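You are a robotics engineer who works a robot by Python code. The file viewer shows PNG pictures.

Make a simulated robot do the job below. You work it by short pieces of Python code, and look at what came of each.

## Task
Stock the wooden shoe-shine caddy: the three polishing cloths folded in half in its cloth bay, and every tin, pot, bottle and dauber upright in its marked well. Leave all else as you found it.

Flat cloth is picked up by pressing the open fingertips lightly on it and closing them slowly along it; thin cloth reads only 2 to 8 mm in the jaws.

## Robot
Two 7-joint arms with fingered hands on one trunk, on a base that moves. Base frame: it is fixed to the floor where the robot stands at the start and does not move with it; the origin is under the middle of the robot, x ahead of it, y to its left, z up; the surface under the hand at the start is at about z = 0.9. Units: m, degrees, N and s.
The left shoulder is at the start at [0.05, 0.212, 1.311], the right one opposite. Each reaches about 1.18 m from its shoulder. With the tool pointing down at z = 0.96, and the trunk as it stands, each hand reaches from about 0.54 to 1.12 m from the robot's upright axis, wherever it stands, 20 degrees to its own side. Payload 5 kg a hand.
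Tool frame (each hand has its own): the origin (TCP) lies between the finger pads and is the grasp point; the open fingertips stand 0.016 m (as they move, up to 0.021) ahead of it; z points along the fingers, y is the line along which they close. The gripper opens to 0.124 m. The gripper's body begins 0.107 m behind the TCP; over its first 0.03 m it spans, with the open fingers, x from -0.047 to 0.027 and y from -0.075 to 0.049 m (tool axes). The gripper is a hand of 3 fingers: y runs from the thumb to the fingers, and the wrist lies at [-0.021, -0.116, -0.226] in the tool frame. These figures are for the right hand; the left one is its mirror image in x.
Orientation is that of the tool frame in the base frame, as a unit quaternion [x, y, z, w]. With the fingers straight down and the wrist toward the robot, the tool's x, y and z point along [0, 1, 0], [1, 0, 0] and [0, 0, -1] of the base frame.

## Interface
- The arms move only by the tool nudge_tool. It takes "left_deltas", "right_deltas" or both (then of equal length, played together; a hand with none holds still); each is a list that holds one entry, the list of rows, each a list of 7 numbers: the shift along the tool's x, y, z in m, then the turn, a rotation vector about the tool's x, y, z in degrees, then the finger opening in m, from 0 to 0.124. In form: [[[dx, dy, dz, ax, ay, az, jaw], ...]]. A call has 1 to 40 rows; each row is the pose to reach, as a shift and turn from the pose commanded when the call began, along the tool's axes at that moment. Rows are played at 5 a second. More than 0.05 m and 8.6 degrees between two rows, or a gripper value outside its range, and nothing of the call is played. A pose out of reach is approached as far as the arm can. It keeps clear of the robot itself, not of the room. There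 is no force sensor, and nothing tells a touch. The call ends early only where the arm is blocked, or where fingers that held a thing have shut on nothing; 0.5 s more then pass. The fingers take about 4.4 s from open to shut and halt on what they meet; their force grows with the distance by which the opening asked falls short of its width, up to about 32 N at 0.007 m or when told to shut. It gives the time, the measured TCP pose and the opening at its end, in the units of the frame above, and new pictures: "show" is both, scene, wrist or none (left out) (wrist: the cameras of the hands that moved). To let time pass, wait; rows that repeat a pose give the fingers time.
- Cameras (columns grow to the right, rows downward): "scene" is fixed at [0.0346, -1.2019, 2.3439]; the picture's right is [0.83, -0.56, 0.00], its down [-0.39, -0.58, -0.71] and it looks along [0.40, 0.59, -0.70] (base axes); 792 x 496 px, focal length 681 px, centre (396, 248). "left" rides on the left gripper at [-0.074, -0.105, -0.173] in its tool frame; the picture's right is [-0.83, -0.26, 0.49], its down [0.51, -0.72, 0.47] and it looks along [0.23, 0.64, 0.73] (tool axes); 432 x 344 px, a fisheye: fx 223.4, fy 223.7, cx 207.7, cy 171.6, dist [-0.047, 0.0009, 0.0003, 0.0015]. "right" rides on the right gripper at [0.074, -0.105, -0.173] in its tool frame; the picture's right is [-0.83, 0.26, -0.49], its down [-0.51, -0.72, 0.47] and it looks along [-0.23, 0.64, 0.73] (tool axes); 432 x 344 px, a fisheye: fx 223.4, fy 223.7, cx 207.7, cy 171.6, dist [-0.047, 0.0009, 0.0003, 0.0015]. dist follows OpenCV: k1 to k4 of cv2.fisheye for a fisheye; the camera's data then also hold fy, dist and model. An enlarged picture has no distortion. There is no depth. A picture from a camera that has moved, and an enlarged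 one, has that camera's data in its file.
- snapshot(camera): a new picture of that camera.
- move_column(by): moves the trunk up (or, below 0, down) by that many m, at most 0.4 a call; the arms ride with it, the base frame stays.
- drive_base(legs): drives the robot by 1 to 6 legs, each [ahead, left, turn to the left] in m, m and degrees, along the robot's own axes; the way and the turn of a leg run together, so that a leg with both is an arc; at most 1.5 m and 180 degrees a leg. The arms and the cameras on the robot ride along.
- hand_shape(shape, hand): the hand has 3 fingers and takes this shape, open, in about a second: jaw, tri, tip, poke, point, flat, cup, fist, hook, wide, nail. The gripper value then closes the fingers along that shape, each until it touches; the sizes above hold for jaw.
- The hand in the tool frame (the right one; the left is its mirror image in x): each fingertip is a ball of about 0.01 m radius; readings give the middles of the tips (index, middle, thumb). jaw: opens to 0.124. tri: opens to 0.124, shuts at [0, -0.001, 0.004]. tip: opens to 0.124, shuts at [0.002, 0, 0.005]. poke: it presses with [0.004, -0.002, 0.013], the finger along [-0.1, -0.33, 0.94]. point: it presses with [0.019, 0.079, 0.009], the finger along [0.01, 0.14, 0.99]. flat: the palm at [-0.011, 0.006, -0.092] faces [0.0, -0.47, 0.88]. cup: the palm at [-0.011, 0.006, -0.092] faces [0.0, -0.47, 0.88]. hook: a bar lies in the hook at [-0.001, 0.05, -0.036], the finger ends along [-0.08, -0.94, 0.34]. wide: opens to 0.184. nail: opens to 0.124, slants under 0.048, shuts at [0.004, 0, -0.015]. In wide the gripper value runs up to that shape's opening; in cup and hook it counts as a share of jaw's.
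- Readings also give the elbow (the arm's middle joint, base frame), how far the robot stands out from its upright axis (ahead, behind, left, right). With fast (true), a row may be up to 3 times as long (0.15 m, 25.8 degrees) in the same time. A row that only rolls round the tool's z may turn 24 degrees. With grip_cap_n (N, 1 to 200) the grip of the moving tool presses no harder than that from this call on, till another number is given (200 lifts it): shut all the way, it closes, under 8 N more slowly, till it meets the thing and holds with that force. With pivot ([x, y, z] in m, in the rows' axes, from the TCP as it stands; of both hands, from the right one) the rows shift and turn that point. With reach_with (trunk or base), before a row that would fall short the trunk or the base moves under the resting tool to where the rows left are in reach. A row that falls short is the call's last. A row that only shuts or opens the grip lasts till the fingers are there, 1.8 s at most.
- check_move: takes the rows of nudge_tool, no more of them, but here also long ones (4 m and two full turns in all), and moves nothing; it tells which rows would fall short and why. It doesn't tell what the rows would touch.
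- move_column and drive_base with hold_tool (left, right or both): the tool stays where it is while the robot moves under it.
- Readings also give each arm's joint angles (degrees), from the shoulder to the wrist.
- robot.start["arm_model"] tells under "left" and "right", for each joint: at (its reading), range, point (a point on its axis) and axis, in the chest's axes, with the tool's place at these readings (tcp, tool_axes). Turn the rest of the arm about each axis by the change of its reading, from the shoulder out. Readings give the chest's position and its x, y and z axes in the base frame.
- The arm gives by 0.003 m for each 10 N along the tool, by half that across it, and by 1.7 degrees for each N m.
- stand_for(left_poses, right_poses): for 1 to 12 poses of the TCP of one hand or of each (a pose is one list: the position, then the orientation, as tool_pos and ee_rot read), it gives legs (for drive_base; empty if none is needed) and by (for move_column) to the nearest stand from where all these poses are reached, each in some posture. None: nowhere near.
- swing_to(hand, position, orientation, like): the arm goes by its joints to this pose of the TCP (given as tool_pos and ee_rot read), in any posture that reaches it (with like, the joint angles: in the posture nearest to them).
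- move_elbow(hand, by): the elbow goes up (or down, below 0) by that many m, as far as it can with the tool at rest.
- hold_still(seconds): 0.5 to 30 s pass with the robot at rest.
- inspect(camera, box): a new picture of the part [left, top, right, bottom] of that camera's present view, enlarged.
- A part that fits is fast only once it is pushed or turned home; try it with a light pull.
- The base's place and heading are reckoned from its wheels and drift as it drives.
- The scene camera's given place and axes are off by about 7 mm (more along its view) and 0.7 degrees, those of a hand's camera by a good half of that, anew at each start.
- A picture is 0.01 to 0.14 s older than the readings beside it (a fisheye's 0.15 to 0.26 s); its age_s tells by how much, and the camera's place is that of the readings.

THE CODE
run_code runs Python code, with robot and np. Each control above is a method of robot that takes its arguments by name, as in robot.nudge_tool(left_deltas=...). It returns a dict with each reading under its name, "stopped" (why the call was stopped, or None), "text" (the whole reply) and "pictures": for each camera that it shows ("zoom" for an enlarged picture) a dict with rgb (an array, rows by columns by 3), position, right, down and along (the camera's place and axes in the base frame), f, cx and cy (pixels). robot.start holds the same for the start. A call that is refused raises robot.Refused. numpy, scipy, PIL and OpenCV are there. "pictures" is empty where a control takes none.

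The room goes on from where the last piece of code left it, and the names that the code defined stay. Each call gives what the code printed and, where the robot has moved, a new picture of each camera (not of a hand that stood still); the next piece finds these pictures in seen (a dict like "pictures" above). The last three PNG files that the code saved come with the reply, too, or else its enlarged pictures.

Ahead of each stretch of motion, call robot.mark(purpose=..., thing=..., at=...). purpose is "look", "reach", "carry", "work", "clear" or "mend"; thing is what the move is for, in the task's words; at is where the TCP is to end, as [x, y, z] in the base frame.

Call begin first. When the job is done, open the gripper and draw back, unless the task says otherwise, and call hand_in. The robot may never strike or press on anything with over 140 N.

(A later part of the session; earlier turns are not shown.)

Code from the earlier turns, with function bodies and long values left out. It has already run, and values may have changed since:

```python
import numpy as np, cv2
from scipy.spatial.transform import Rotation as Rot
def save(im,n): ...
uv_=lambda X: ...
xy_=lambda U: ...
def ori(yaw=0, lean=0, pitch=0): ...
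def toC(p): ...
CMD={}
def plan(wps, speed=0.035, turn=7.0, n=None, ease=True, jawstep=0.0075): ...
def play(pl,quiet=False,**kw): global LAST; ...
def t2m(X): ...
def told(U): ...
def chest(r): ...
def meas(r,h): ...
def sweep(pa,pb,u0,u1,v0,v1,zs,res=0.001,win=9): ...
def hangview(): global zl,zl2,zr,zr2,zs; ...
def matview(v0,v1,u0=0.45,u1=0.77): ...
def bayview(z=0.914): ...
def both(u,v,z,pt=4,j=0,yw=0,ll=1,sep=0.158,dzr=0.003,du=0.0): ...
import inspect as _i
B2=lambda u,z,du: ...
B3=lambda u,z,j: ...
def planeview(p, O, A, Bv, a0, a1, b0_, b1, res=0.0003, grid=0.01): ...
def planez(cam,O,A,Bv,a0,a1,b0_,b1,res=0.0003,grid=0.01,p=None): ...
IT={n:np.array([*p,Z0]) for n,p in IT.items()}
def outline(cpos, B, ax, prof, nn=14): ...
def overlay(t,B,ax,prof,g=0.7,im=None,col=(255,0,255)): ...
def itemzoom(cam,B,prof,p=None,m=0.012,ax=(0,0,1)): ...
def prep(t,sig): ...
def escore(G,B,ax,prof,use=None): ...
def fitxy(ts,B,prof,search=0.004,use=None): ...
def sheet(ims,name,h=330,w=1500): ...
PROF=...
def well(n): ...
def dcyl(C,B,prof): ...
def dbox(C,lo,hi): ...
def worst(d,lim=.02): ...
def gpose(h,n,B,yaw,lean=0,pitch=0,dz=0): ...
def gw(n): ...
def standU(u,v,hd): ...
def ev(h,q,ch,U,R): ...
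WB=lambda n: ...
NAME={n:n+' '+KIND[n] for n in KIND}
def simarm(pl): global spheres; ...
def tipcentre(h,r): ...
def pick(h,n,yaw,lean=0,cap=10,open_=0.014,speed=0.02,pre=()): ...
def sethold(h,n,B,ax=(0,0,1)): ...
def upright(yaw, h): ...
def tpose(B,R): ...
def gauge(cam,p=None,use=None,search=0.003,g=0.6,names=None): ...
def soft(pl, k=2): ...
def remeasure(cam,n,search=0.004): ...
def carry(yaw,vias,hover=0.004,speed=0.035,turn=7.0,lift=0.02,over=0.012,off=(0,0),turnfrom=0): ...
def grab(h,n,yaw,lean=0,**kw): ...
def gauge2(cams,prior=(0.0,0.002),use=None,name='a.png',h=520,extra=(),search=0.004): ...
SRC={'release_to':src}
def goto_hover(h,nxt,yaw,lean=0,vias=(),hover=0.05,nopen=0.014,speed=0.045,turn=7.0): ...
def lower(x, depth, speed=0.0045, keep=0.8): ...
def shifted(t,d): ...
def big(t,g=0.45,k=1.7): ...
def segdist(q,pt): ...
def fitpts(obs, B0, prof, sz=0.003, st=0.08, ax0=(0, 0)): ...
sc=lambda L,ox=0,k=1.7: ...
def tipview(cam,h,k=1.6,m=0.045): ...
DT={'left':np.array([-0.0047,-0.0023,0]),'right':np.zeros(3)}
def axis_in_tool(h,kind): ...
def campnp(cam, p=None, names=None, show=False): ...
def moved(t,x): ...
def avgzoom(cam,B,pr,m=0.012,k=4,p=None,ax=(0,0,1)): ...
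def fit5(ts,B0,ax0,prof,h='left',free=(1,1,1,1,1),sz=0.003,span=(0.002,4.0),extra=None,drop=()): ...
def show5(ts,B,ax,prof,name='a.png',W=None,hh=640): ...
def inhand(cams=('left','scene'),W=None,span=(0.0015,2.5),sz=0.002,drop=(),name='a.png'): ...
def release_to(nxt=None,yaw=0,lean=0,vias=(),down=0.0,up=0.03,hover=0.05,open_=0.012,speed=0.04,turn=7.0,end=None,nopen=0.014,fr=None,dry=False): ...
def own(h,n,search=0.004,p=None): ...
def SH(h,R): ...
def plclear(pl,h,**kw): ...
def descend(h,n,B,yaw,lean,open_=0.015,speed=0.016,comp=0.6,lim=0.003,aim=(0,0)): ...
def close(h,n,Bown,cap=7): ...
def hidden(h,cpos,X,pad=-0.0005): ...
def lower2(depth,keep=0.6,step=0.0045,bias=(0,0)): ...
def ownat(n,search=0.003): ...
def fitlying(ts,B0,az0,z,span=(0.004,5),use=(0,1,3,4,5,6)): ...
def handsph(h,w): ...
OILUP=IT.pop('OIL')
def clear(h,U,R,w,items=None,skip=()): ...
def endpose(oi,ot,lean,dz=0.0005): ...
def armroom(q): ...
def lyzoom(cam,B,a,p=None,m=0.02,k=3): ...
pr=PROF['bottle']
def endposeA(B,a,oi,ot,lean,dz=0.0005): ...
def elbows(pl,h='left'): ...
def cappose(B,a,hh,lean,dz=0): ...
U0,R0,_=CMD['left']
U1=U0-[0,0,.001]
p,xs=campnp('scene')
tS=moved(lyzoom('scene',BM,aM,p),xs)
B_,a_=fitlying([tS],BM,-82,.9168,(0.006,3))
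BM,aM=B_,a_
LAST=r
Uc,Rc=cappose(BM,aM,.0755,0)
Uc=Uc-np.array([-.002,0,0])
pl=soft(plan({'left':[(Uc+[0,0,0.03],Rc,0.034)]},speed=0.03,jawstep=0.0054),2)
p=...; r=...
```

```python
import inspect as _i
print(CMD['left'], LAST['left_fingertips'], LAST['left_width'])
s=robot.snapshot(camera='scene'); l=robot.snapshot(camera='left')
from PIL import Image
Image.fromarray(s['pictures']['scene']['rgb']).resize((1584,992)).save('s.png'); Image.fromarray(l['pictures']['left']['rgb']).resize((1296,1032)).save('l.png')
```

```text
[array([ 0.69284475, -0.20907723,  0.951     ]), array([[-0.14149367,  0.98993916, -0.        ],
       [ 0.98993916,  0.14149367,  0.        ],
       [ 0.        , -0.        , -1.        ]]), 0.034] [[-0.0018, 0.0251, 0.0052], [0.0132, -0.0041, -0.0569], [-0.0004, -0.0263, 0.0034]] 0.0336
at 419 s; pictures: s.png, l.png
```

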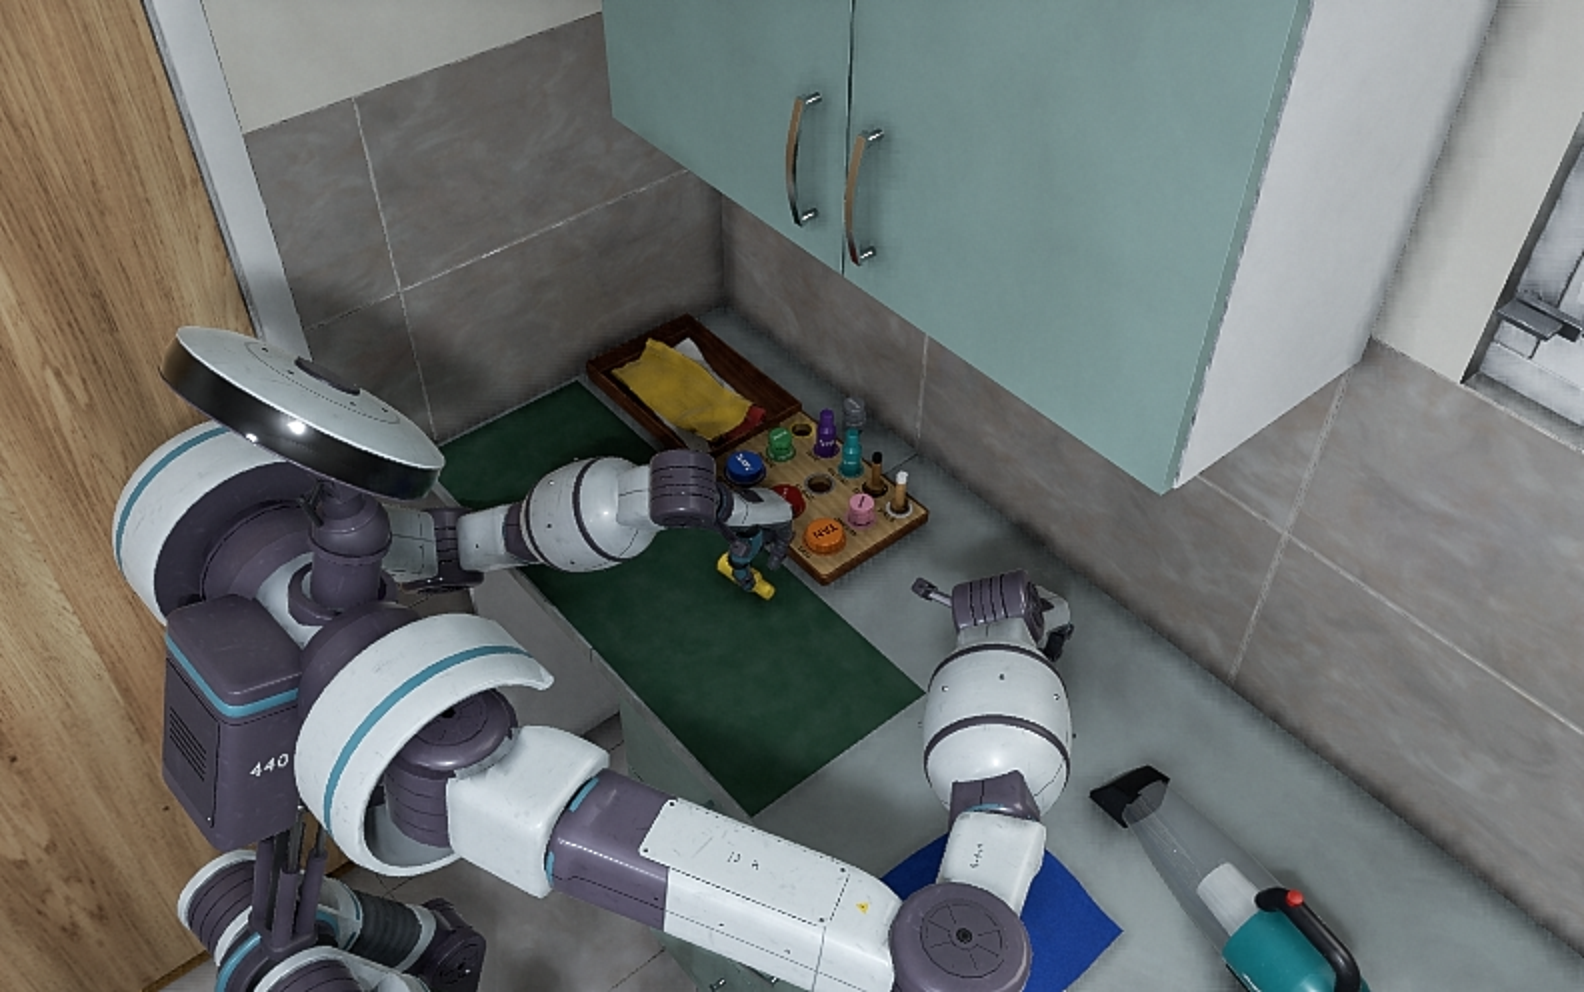

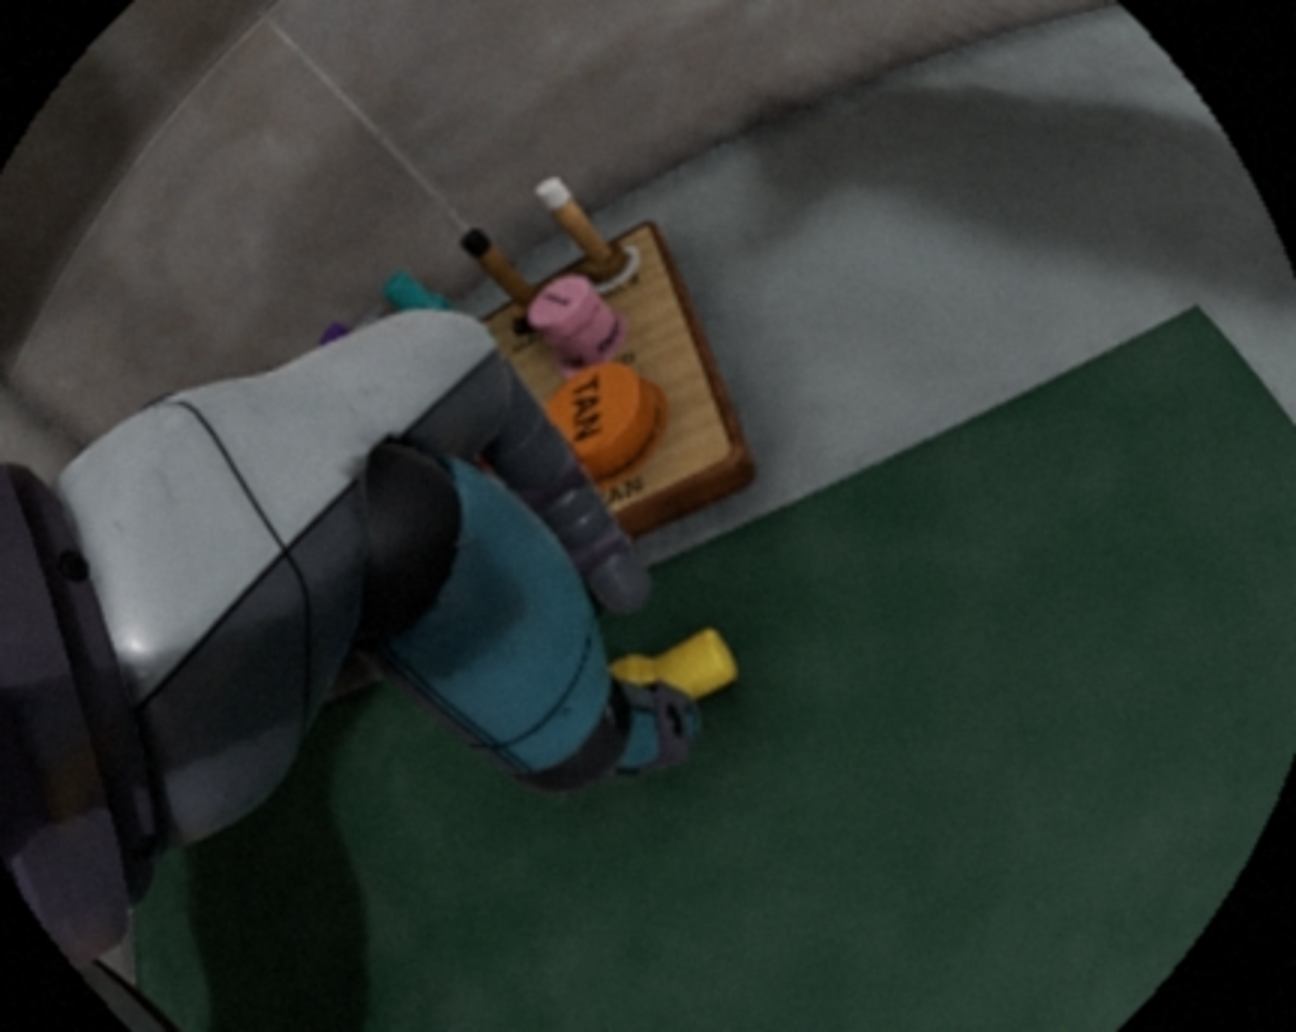

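```python
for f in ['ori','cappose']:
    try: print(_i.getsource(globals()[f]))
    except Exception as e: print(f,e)
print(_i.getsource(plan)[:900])
pr=PROF['bottle']; print(pr)
print(BM,aM, IT.keys(), OILUP)
tl=lyzoom('left',BM+[.0023,-.0044,.001],aM); ts=lyzoom('scene',BM,aM)
Bo=BM+[.0023,-.0044,.001]
def ov(t,B,a,k=1): 
    t=dict(t); t['rgb']=big(t,k=1); return overlay(t,B,a,pr,1,col=(255,0,0))
sheet([ov(tl,Bo,aM),ov(ts,BM,aM),tipview('left','left'),tipview('scene','left')],'a.png',h=520,w=1500)
```

```text
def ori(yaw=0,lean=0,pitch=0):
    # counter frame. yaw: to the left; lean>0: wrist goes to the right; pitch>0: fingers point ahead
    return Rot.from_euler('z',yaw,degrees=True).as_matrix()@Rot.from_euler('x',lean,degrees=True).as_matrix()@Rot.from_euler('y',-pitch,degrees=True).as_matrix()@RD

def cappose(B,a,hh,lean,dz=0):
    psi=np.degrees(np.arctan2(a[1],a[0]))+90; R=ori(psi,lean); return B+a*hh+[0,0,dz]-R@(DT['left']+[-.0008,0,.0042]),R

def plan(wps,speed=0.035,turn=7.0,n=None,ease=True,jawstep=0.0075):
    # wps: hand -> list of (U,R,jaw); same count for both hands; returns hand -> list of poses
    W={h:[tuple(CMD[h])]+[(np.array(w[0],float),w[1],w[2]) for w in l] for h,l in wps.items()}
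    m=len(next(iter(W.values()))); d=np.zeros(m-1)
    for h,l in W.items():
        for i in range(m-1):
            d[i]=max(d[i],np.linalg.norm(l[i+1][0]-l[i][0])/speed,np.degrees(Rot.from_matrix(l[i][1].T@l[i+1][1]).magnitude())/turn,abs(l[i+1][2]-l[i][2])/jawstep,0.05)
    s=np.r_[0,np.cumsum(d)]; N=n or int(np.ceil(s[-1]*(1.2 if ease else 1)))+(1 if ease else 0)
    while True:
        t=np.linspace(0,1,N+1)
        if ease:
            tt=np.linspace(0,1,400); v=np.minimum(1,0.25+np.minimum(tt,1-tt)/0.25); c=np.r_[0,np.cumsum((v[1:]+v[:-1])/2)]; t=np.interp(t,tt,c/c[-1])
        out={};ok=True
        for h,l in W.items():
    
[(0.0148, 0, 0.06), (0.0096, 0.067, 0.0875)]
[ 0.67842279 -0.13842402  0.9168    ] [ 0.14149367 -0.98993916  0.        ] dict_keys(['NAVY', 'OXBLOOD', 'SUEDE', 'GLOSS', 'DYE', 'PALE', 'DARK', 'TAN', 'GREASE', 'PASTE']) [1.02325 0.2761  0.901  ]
at 419 s; pictures: a.png
```

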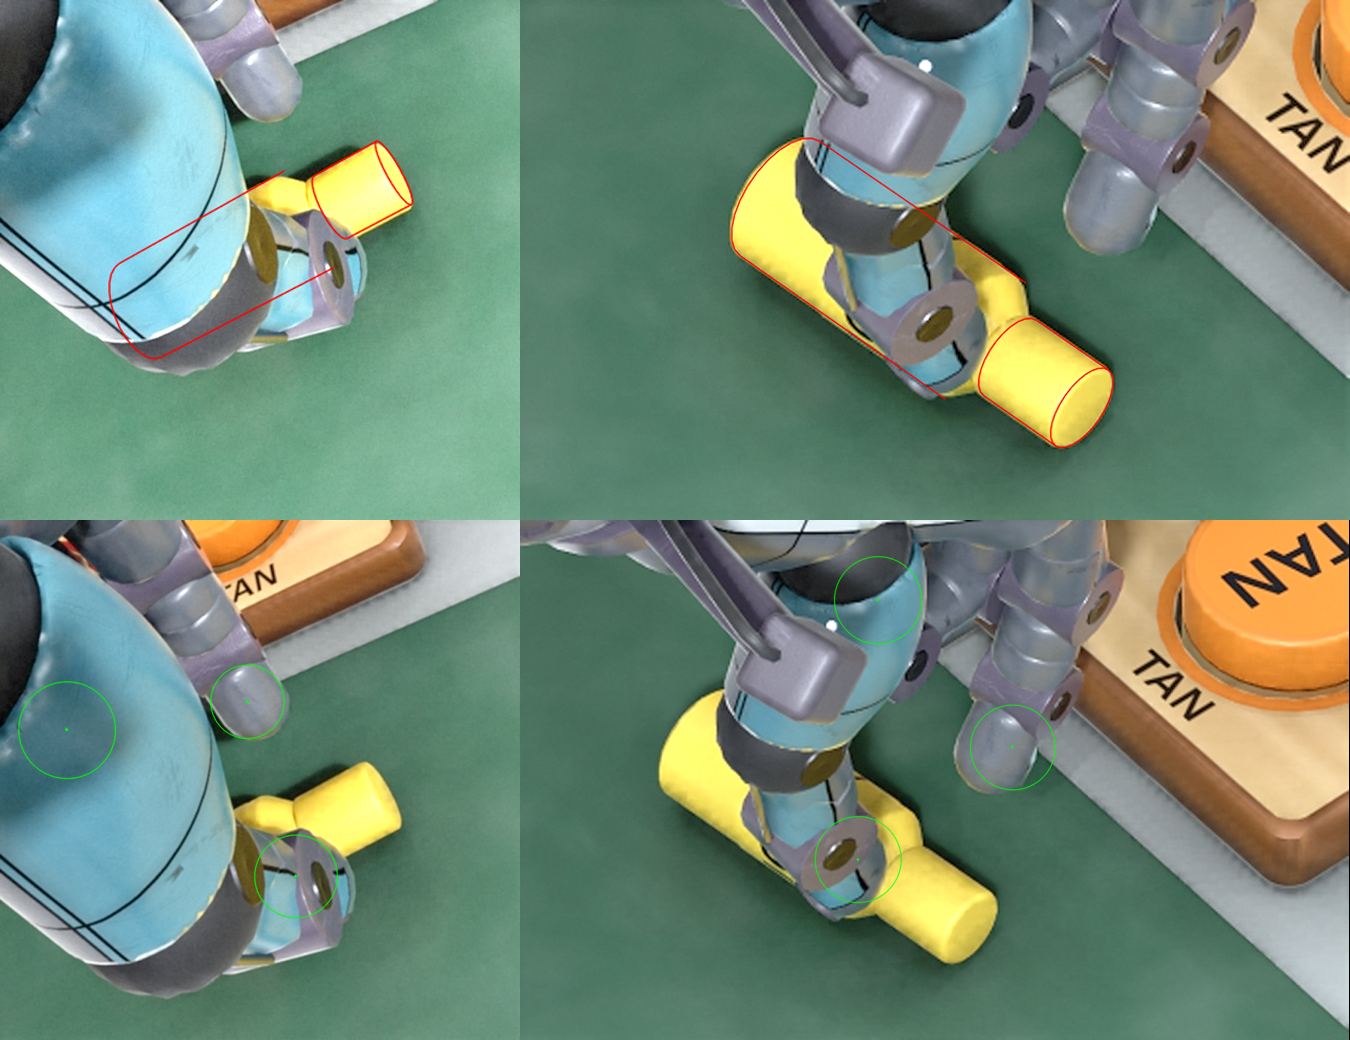

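```python
U,R=cappose(Bo,aM,0.077,0); print(U)
pl=soft(plan({'left':[(U+[0,0,0.014],R,0.034),(U,R,0.034)]},speed=0.014),2)
ok=simarm(pl); ok2=plclear(pl,'left',lim=0.002); print(ok,ok2,len(pl['left']))
if ok and ok2:
    robot.mark(purpose='mend',thing=NAME['OIL'],at=told(U)); r=play(pl)
    print(r['left_joint angles'], armroom(r['left_joint angles']))
    tl=lyzoom('left',Bo,aM); ts=lyzoom('scene',BM,aM)
    sheet([ov(tl,Bo,aM),ov(ts,BM,aM),tipview('left','left'),tipview('scene','left')],'a.png',h=520,w=1500)
```

```text
[ 0.69335699 -0.21496213  0.922     ]
  rows 6 {('l', 'top'): (0.005, 'fore', 2), ('l', 'lim'): (9.3, 'j6', 0)} {'left': [52.0, 20.0, -46.0, 119.0, 8.0, -103.0, 54.0]}
  near: [(0.006, 'top', 'tip', 5)]
False True 6
at 419 s; pictures: none, as the robot has not moved
```

```python
ch=chest(LAST); q0=np.array(LAST['left_joint angles'],float)
def arc(B,a,hh,th,lean,psi=None,dz=0):
    # bottle tilted up by th (deg) about its foot's lower edge
    t=np.radians(th); z=np.array([0,0,1.]); E=B-0.0148*z; ax=a*np.cos(t)+z*np.sin(t); nrm=-a*np.sin(t)+z*np.cos(t); Bf=E+0.0148*nrm
    psi=np.degrees(np.arctan2(a[1],a[0]))+90; R=ori(psi,lean); return Bf+ax*hh+[0,0,dz]-R@(DT['left']+[-.0008,0,.0042]),R,Bf,ax
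for l0 in (0,-4,-8):
    q=q0.copy(); print('lean0',l0)
    for th,ln in [(0,l0),(10,l0),(20,l0),(20,-10),(30,-20),(40,-30),(50,-40),(60,-50),(70,-60),(80,-70),(90,-80),(90,-90)]:
        U,R,_,_=arc(Bo,aM,.077,th,ln); q,e,mg,j,sd=ev('left',q,ch,U,R)
        print('  ',th,ln,U.round(3),np.round(q),np.round(e,4),'mg',round(mg),j,armroom(q),worst(clear('left',U,R,0.019),0.012))
        if l0!=0 and th>=20: break
```

```text
lean0 0
   0 0 [ 0.693 -0.215  0.922] [  52.   20.  -46.  119.    8. -103.   54.] 0.0 mg 12 6 side 0.168 top 0.005 items 0.181 [(0.006, 'top', 'tip')]
   10 0 [ 0.693 -0.211  0.935] [  53.   20.  -45.  120.    9. -105.   53.] 0.0 mg 10 6 side 0.167 top 0.007 items 0.184 []
   20 0 [ 0.692 -0.205  0.947] [  54.   20.  -44.  120.   10. -106.   53.] 0.0 mg 9 6 side 0.164 top 0.011 items 0.187 []
   20 -10 [ 0.692 -0.205  0.947] [ 49.  21. -39. 123.  15. -98.  55.] 0.0001 mg 17 6 side 0.150 top 0.016 items 0.196 []
   30 -20 [ 0.691 -0.196  0.957] [ 44.  23. -32. 125.  21. -91.  56.] 0.0001 mg 19 4 side 0.134 top 0.037 items 0.207 []
   40 -30 [ 0.689 -0.186  0.966] [ 40.  25. -26. 126.  27. -82.  57.] 0.0001 mg 18 4 side 0.121 top 0.044 items 0.205 []
   50 -40 [ 0.688 -0.175  0.972] [ 35.  26. -20. 126.  34. -74.  56.] 0.0001 mg 18 4 side 0.113 top 0.049 items 0.196 []
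   60 -50 [ 0.686 -0.162  0.977] [ 30.  26. -14. 125.  43. -65.  54.] 0.0001 mg 19 4 side 0.109 top 0.036 items 0.186 []
   70 -60 [ 0.684 -0.149  0.979] [ 25.  26. -10. 122.  52. -56.  50.] 0.0002 mg 22 4 side 0.109 top 0.026 items 0.177 []
   80 -70 [ 0.682 -0.136  0.979] [ 22.  25.  -7. 119.  64. -49.  44.] 0.0002 mg 25 4 side 0.113 top 0.011 items 0.172 []
   90 -80 [ 0.68  -0.123  0.977] [ 19.  24.  -4. 116.  78. -43.  36.] 0.0002 mg 28 4 side 0.124 top -0.015 items 0.174 []
   90 -90 [ 0.68  -0.124  0.976] [ 17.  19.  -2. 112.  90. -42.  26.] 0.0001 mg 32 4 side 0.157 top -0.035 items 0.175 [(0.0072, 'top', 'wrist')]
lean0 -4
   0 -4 [ 0.693 -0.215  0.922] [  50.   20.  -44.  120.   10. -100.   54.] 0.0 mg 15 6 side 0.162 top 0.008 items 0.185 [(0.0061, 'top', 'tip')]
   10 -4 [ 0.693 -0.211  0.935] [  51.   20.  -43.  121.   11. -102.   54.] 0.0 mg 13 6 side 0.160 top 0.009 items 0.188 []
   20 -4 [ 0.692 -0.205  0.947] [  52.   21.  -42.  121.   12. -103.   54.] 0.0 mg 12 6 side 0.157 top 0.011 items 0.191 []
lean0 -8
   0 -8 [ 0.693 -0.214  0.921] [ 49.  21. -42. 120.  12. -97.  55.] 0.0001 mg 18 6 side 0.156 top 0.014 items 0.189 [(0.0061, 'top', 'tip')]
   10 -8 [ 0.693 -0.211  0.935] [ 49.  21. -41. 121.  13. -98.  55.] 0.0 mg 17 6 side 0.155 top 0.013 items 0.191 []
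   20 -8 [ 0.692 -0.205  0.947] [  50.   21.  -40.  122.   14. -100.   55.] 0.0 mg 15 6 side 0.152 top 0.014 items 0.194 []
at 419 s; pictures: none, as the robot has not moved
```

```python
U,R=cappose(Bo,aM,0.077,0)
robot.mark(purpose='mend',thing=NAME['OIL'],at=told(U))
r=robot.move_elbow(hand='left',by=0.025); LAST=r; print(r['stopped'],r['left_joint angles'],uv_(t2m(r['left_elbow'])) if 'left_elbow' in r else [k for k in r]); ch=chest(LAST); print(armroom(np.array(r['left_joint angles'],float)), meas(r,'left')[0])
pl=soft(plan({'left':[(U+[0,0,0.014],R,0.034),(U,R,0.034)]},speed=0.014),2)
ok=simarm(pl); ok2=plclear(pl,'left',lim=0.002); print(ok,ok2,len(pl['left']))
if ok and ok2:
    r=play(pl)
    print(r['left_joint angles'], armroom(np.array(r['left_joint angles'],float)))
    tl=lyzoom('left',Bo,aM); ts=lyzoom('scene',BM,aM)
    sheet([ov(tl,Bo,aM),ov(ts,BM,aM),tipview('left','left'),tipview('scene','left')],'a.png',h=520,w=1500)
```

```text
None [58.2, 23.0, -49.4, 120.3, 14.7, -104.9, 58.3] [0.38601312 0.13971874 0.9698    ]
side 0.141 top 0.027 items 0.186 [ 0.69333875 -0.20911132  0.9514    ]
  rows 6 {('l', 'top'): (0.019, 'fore', 3), ('l', 'lim'): (10.4, 'j6', 0)} {'left': [56.0, 23.0, -51.0, 119.0, 13.0, -102.0, 59.0]}
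  near: [(0.006, 'top', 'tip', 5)]
True True 6
t 421.0 chest [0.12, -0.2411, 1.3168]
left U [ 0.6943 -0.2145  0.9227] err mm [0.9 0.4 0.7] deg [-0.   0.2 -0.2] w 0.0353 q [56.3, 22.9, -50.6, 118.7, 12.6, -102.1, 58.7] elbow [0.375 0.137 0.96 ]
   tips [[-0.0019, 0.0273, 0.0053], [0.0132, -0.0041, -0.0569], [0.0, -0.029, 0.0028]] z [0.9073, 0.9696, 0.91]
[56.3, 22.9, -50.6, 118.7, 12.6, -102.1, 58.7] side 0.143 top 0.018 items 0.179
at 421 s; pictures: scene, left, a.png
```

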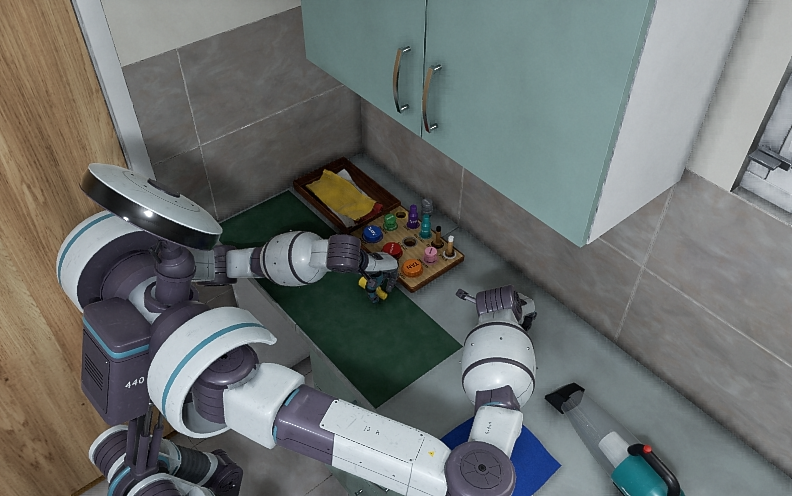

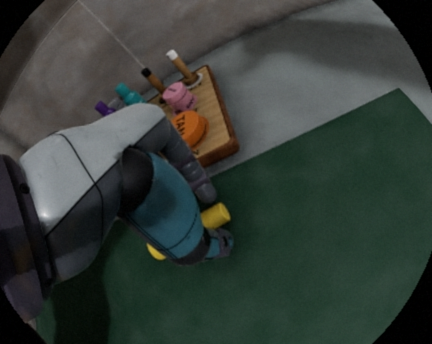

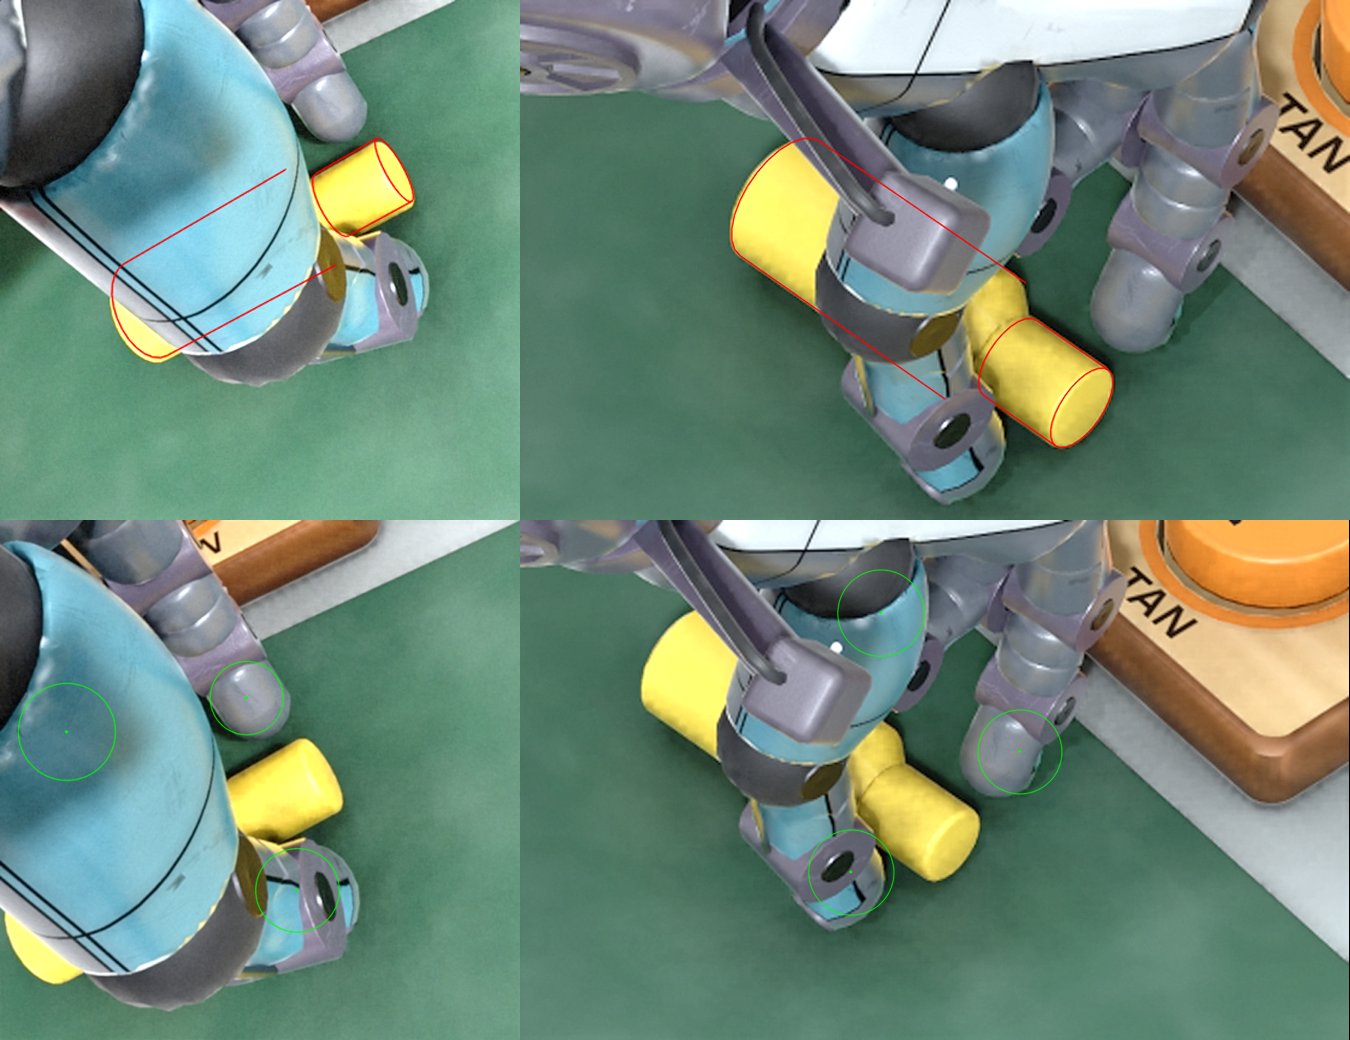

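```python
def rayof(t,px,H=520):
    tc=toC(t); k=t['rgb'].shape[0]/H; x=(px[0]+.5)*k-.5; y=(px[1]+.5)*k-.5
    d=np.array(tc['right'])*(x-tc['cx'])/tc['f']+np.array(tc['down'])*(y-tc['cy'])/tc['f']+np.array(tc['along']); return np.array(tc['position']),d/np.linalg.norm(d)
o1,d1=rayof(tl,(333,109)); o2,d2=rayof(ts,(613,310)); o1=o1-Bo; o2=o2-BM
A=np.zeros((3,3)); b=np.zeros(3)
for o,d in ((o1,d1),(o2,d2)): M=np.eye(3)-np.outer(d,d); A+=M; b+=M@o
X=np.linalg.solve(A,b); print(X,[np.linalg.norm((np.eye(3)-np.outer(d,d))@(X-o)) for o,d in ((o1,d1),(o2,d2))], np.degrees(np.arccos(d1@d2)))
nrm=np.cross([0,0,1],aM); print('h',X@aM,'across',X@nrm,'z',X[2])
for o,d in ((o1,d1),(o2,d2)):
    for z in (0.0005,):
        Y=o+d*(z-o[2])/d[2]; print('at z',z,'h',Y@aM,'across',Y@nrm)
P,R=meas(LAST,'left'); T=P+R@(np.array(LAST['left_fingertips'][0])+DT['left'])-Bo; print('model',T@aM,T@nrm,T[2])
```

```text
[ 0.03900429 -0.07118616 -0.00139212] [np.float64(0.000353499319822562), np.float64(0.0003534993198226312)] 10.663892423788635
h 0.07598882650860667 across 0.02853948544831315 z -0.0013921166439911472
at z 0.0005 h 0.0765134841456663 across 0.027561756803350997
at z 0.0005 h 0.07735724086582495 across 0.02688877938239742
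model 0.0778812914450833 0.028241065085254972 -0.0004718355221200454
at 421 s; pictures: none, as the robot has not moved
```

```python
U,R,_=CMD['left']
robot.mark(purpose='mend',thing=NAME['OIL'],at=told(U))
r=play({'left':[(U,R,0.0)]*2},grip_cap_n=4)
tl=lyzoom('left',Bo,aM); ts=lyzoom('scene',BM,aM)
sheet([ov(tl,Bo,aM),ov(ts,BM,aM)],'a.png',h=620,w=1700)
```

```text
t 422.9 chest [0.12, -0.241, 1.3168]
left U [ 0.6942 -0.2145  0.9229] err mm [0.8 0.4 0.9] deg [-0.1 -0.1 -0.2] w 0.018 q [56.3, 22.9, -50.6, 118.7, 12.6, -102.1, 58.7] elbow [0.375 0.138 0.96 ]
   tips [[-0.0028, 0.0178, 0.004], [0.0134, -0.0045, -0.0647], [0.0001, -0.018, 0.0029]] z [0.9089, 0.9776, 0.91]
at 423 s; pictures: scene, left, a.png
```

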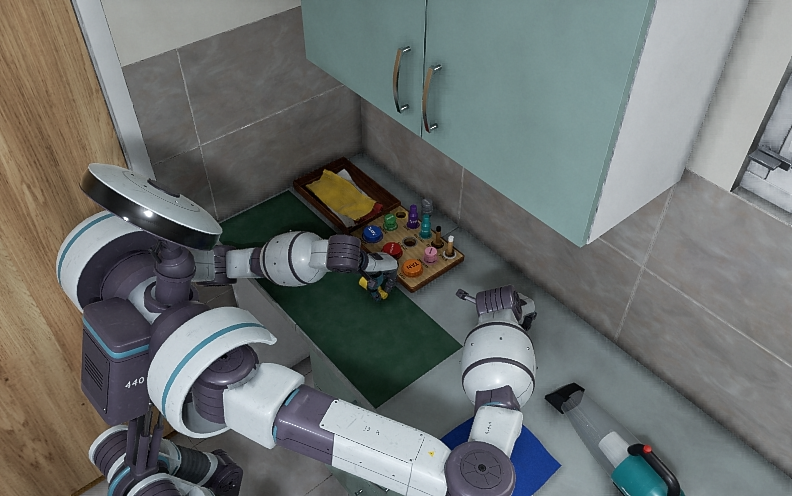

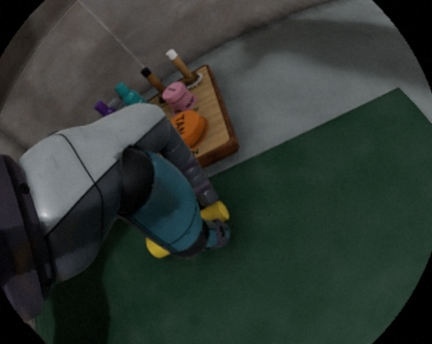

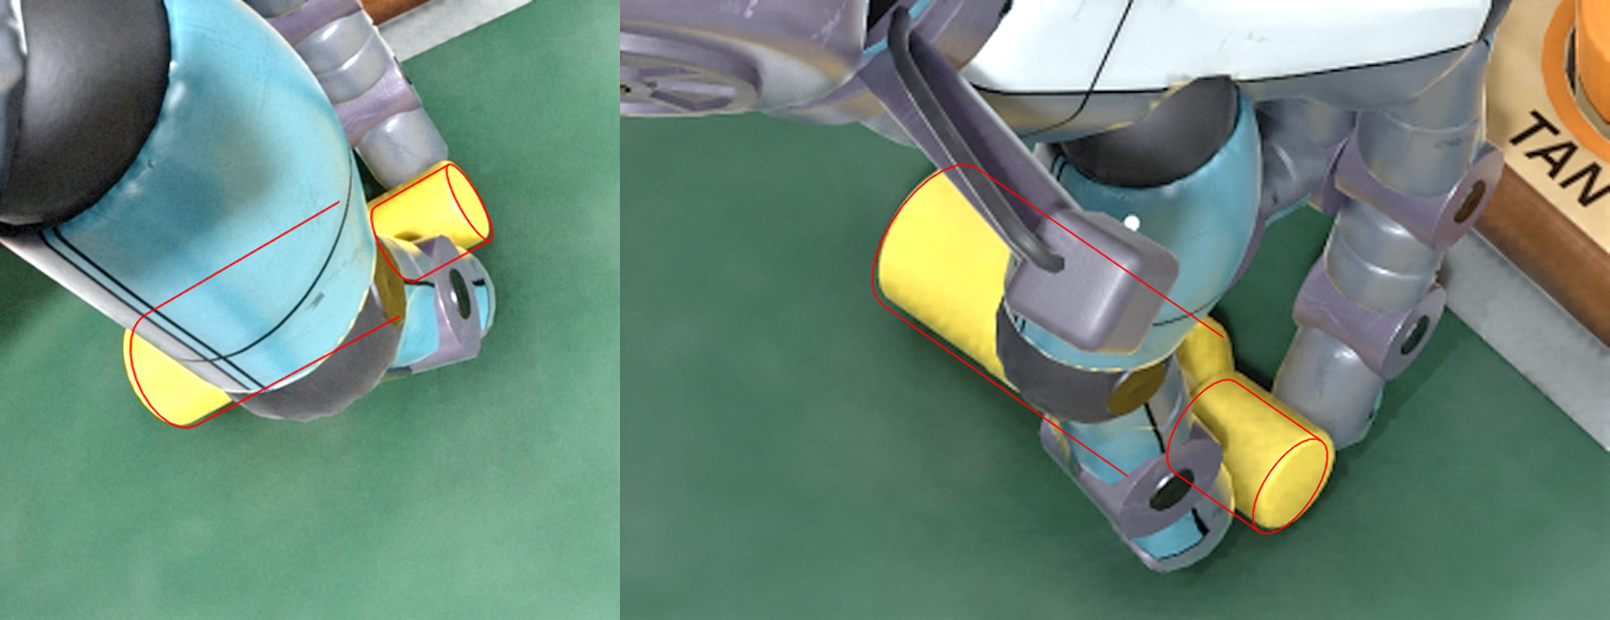

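```python
wp=[(*arc(Bo,aM,.077,th,0)[:2],0.0) for th in (8,16,25)]
pl=soft(plan({'left':wp},speed=0.009),2)
ok=simarm(pl); print(ok,len(pl['left']))
if ok:
    robot.mark(purpose='mend',thing=NAME['OIL'],at=told(arc(Bo,aM,.077,90,0)[0])); r=play(pl,grip_cap_n=4)
    _,_,Bf,ax=arc(Bo,aM,.077,25,0); _,_,Bfm,_=arc(BM,aM,.077,25,0)
    tl=lyzoom('left',Bf,ax,m=0.03); ts=lyzoom('scene',Bfm,ax,m=0.03)
    sheet([ov(tl,Bf,ax),ov(ts,Bfm,ax)],'a.png',h=620,w=1700)
```

```text
rows 8 {('l', 'top'): (0.019, 'fore', 0), ('l', 'lim'): (9.9, 'j6', 5)} {'left': [58.0, 24.0, -49.0, 121.0, 15.0, -105.0, 58.0]}
True 8
t 424.9 chest [0.1203, -0.241, 1.3162]
left U [ 0.6918 -0.2015  0.9541] err mm [0.4 0.1 0.9] deg [-0.1 -0.1 -0.2] w 0.018 q [58.2, 23.8, -48.8, 121.0, 15.3, -105.0, 58.2] elbow [0.384 0.146 0.971]
   tips [[-0.0026, 0.0181, 0.005], [0.0129, -0.0042, -0.0664], [0.0001, -0.018, 0.0029]] z [0.9391, 1.0105, 0.9412]
at 425 s; pictures: scene, left, a.png
```

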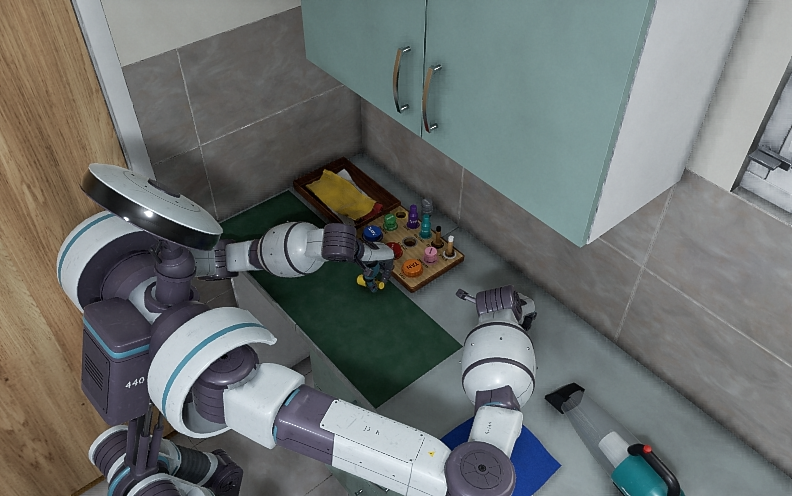

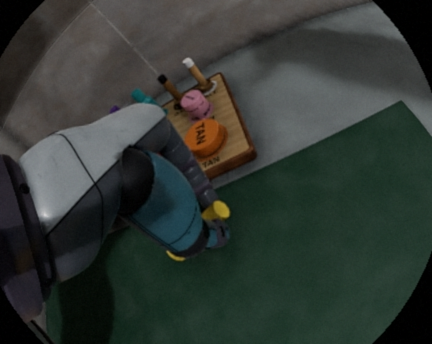

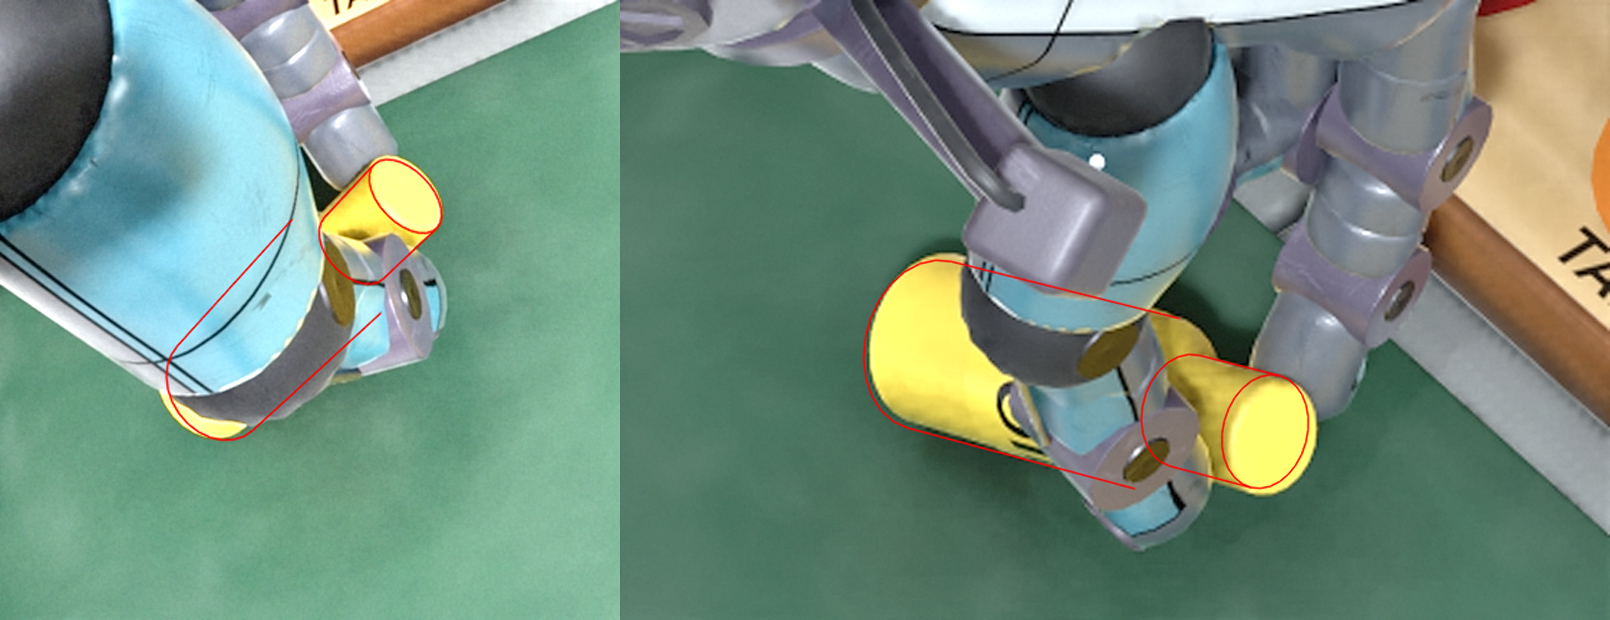

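```python
wp=[(*arc(Bo,aM,.077,th,ln)[:2],0.0) for th,ln in ((35,-1.5),(45,-4),(55,-7),(65,-10))]
pl=soft(plan({'left':wp},speed=0.011),2)
ok=simarm(pl); print(ok,len(pl['left']))
if ok:
    r=play(pl,grip_cap_n=4)
    _,_,Bf,ax=arc(Bo,aM,.077,65,0); _,_,Bfm,_=arc(BM,aM,.077,65,0)
    tl=lyzoom('left',Bf,ax,m=0.03); ts=lyzoom('scene',Bfm,ax,m=0.03)
    sheet([ov(tl,Bf,ax),ov(ts,Bfm,ax)],'a.png',h=620,w=1700)
```

```text
rows 9 {('l', 'top'): (0.03, 'upper', 0), ('l', 'lim'): (9.9, 'j6', 0)} {'left': [53.0, 30.0, -39.0, 126.0, 24.0, -98.0, 59.0]}
True 9
t 426.8 chest [0.1202, -0.2412, 1.3162]
left U [ 0.6857 -0.1572  0.9836] err mm [ 0.6 -0.2  1.1] deg [ 0.1  0.  -0. ] w 0.0175 q [53.3, 29.4, -38.4, 126.2, 23.5, -98.7, 58.4] elbow [0.343 0.191 0.967]
   tips [[-0.0017, 0.0185, 0.0048], [0.0115, -0.0035, -0.0646], [0.0001, -0.018, 0.0029]] z [0.9692, 1.0353, 0.9707]
at 427 s; pictures: scene, left, a.png
```

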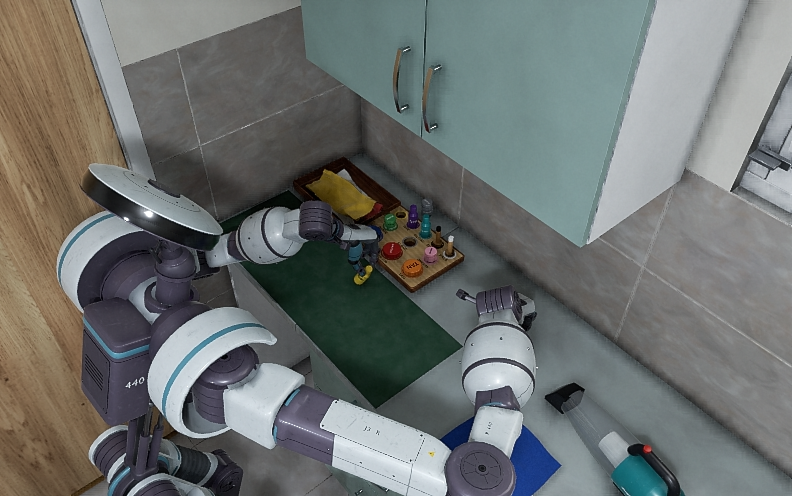

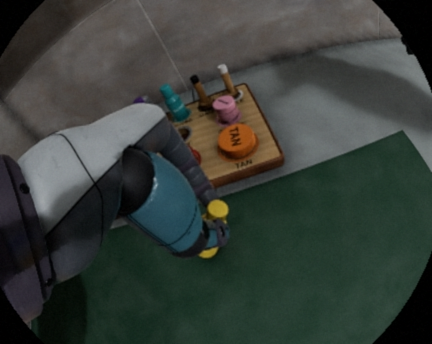

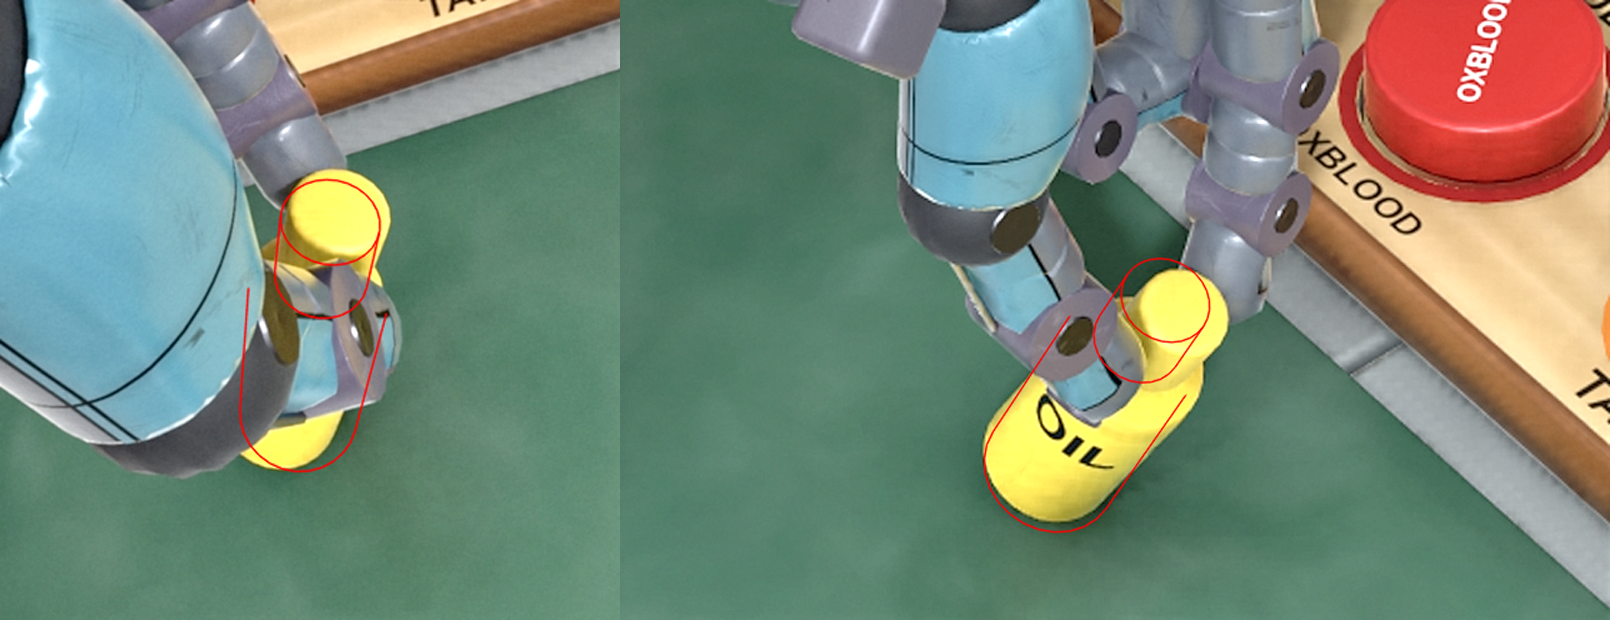

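```python
def shifted(t,d):
    t=dict(t); t['position']=np.array(t['position'])+ (xy_(np.array(d,float))-xy_(np.zeros(3))); return t
dOwn=Bo-BM
print(dOwn)
Bs,axs=fit5([ts],Bfm,ax,pr,free=(1,1,1,1,1),sz=0.002,span=(0.003,5))
ts2=shifted(ts,dOwn)
B2,ax2=fit5([tl,ts2],Bf,ax,pr,free=(1,1,1,1,1),sz=0.003,span=(0.003,5))
def pinchrel(B,a):
    P,R=meas(LAST,'left'); T=np.array(LAST['left_fingertips'])+DT['left']; out=[]
    b=R.T@(B-P); at=R.T@a
    for k in (0,2):
        d=T[k]-b; hh=d@at; o=d-hh*at; out.append((round(hh,4),(o*1000).round(1),round(np.linalg.norm(o),4)))
    print('axis in tool',at.round(3),'elev',np.degrees(np.arcsin(a[2])).round(1),'index',out[0],'thumb',out[1],'lowest',round(B[2]-0.0148*np.hypot(*a[:2]),4))
pinchrel(B2,ax2); pinchrel(Bs+dOwn,axs)
sheet([ov(tl,B2,ax2),ov(ts2,B2,ax2)],'a.png',h=620,w=1700)
```

```text
[ 0.0023 -0.0044  0.001 ]
foot [ 0.6772 -0.124   0.9106] tilt deg (top toward u,v) [  3.8 -27.8] score 1.364 points [109]
foot [ 0.6819 -0.125   0.9071] tilt deg (top toward u,v) [  4.2 -27.9] score 1.16 points [67, 114]
axis in tool [-0.634  0.003 -0.773] elev 60.5 index (np.float64(0.0819), array([ 2.1, 15.2, -1.7]), np.float64(0.0154)) thumb (np.float64(0.0821), array([  4.1, -21.3,  -3.4]), np.float64(0.022)) lowest 0.8998
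axis in tool [-0.633 -0.003 -0.774] elev 60.6 index (np.float64(0.0764), array([ 2.3, 18.5, -2. ]), np.float64(0.0188)) thumb (np.float64(0.0768), array([  4.4, -18. ,  -3.5]), np.float64(0.0188)) lowest 0.9043
at 427 s; pictures: a.png
```

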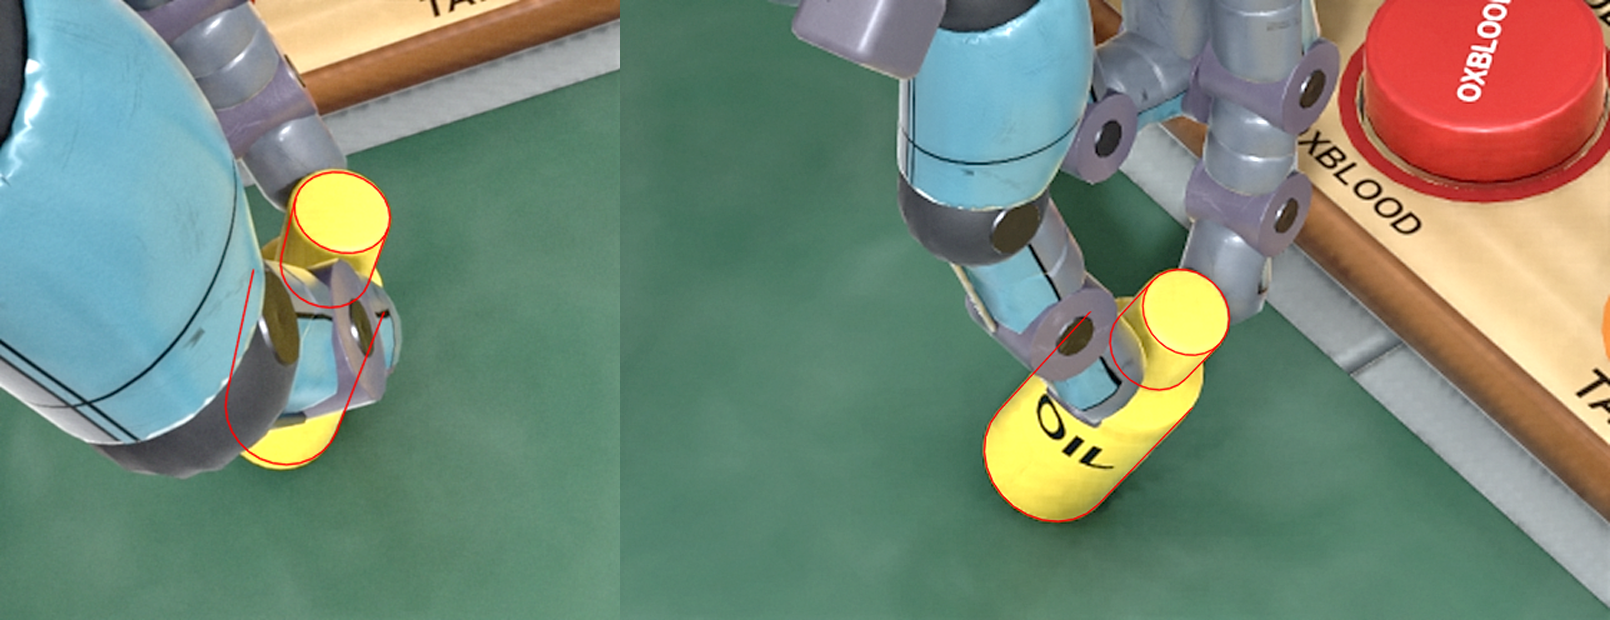

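```python
B=Bs+dOwn; a=axs; P,R=meas(LAST,'left'); err=P-CMD['left'][0]
nr=np.array([0,0,1.])-a*a[2]; nr/=np.linalg.norm(nr); E=B-0.0148*nr
v=np.cross(a,[0,0,1]); rv=v/np.linalg.norm(v)*np.arccos(a[2]); dz=0.9031-E[2]; print(E,dz,np.degrees(rv))
wp=[]
for t in (.25,.5,.75,1):
    Q=Rot.from_rotvec(rv*t).as_matrix(); wp.append((E+[0,0,dz*min(1,t*1.5)]+Q@(P-E)-err,Q@R,0.0))
Bup=E+[0,0,dz]+Q@(B-E); print('stands at',Bup,wp[-1][0])
pl=soft(plan({'left':wp},speed=0.015,turn=6.5),1)
ok=simarm(pl); ok2=plclear(pl,'left'); print(ok,ok2,len(pl['left']))
if ok and ok2:
    r=play(pl,grip_cap_n=4)
    ts=avgzoom('scene',Bup-dOwn,pr,m=0.02); tl=avgzoom('left',Bup,pr,m=0.02)
    Bs2,axs2=fit5([ts],Bup-dOwn,(0,0,1),pr,free=(1,1,0,1,1),span=(0.002,4)); pinchrel(Bs2+dOwn,axs2)
    sheet([ov(tl,Bs2+dOwn,axs2),ov(ts,Bs2,axs2)],'a.png',h=620,w=1700)
```

```text
[ 0.68122572 -0.14119633  0.90431962] -0.0012196163578184205 [-29.10685897  -3.97689541   0.        ]
stands at [ 0.67922219 -0.12653257  0.9031    ] [ 0.67952145 -0.11637252  0.97919423]
  rows 8 {('l', 'side'): (0.038, 'elbow', 6), ('l', 'top'): (0.046, 'fore', 0)} {'left': [34.0, 36.0, -19.0, 126.0, 42.0, -69.0, 58.0]}
  near: []
True True 8
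t 428.8 chest [0.12, -0.2411, 1.3166]
left U [ 0.6803 -0.1155  0.9811] err mm [0.8 0.8 1.9] deg [-0.4 -0.  -0.1] w 0.017 q [34.6, 36.4, -18.6, 126.3, 42.8, -68.7, 58.1] elbow [0.214 0.242 0.939]
   tips [[-0.0031, 0.0176, 0.0056], [0.0117, -0.0045, -0.0662], [0.0002, -0.0174, 0.0034]] z [0.9687, 1.0146, 0.9684]
foot [ 0.6785 -0.1202  0.9021] tilt deg (top toward u,v) [-0.7 -1.4] score 1.241 points [123]
axis in tool [-0.655 -0.019 -0.755] elev 88.4 index (np.float64(0.0772), array([ 1.6, 17.3, -1.9]), np.float64(0.0175)) thumb (np.float64(0.0774), array([  5.1, -17.7,  -3.9]), np.float64(0.0188)) lowest 0.9027
at 429 s; pictures: scene, left, a.png
```

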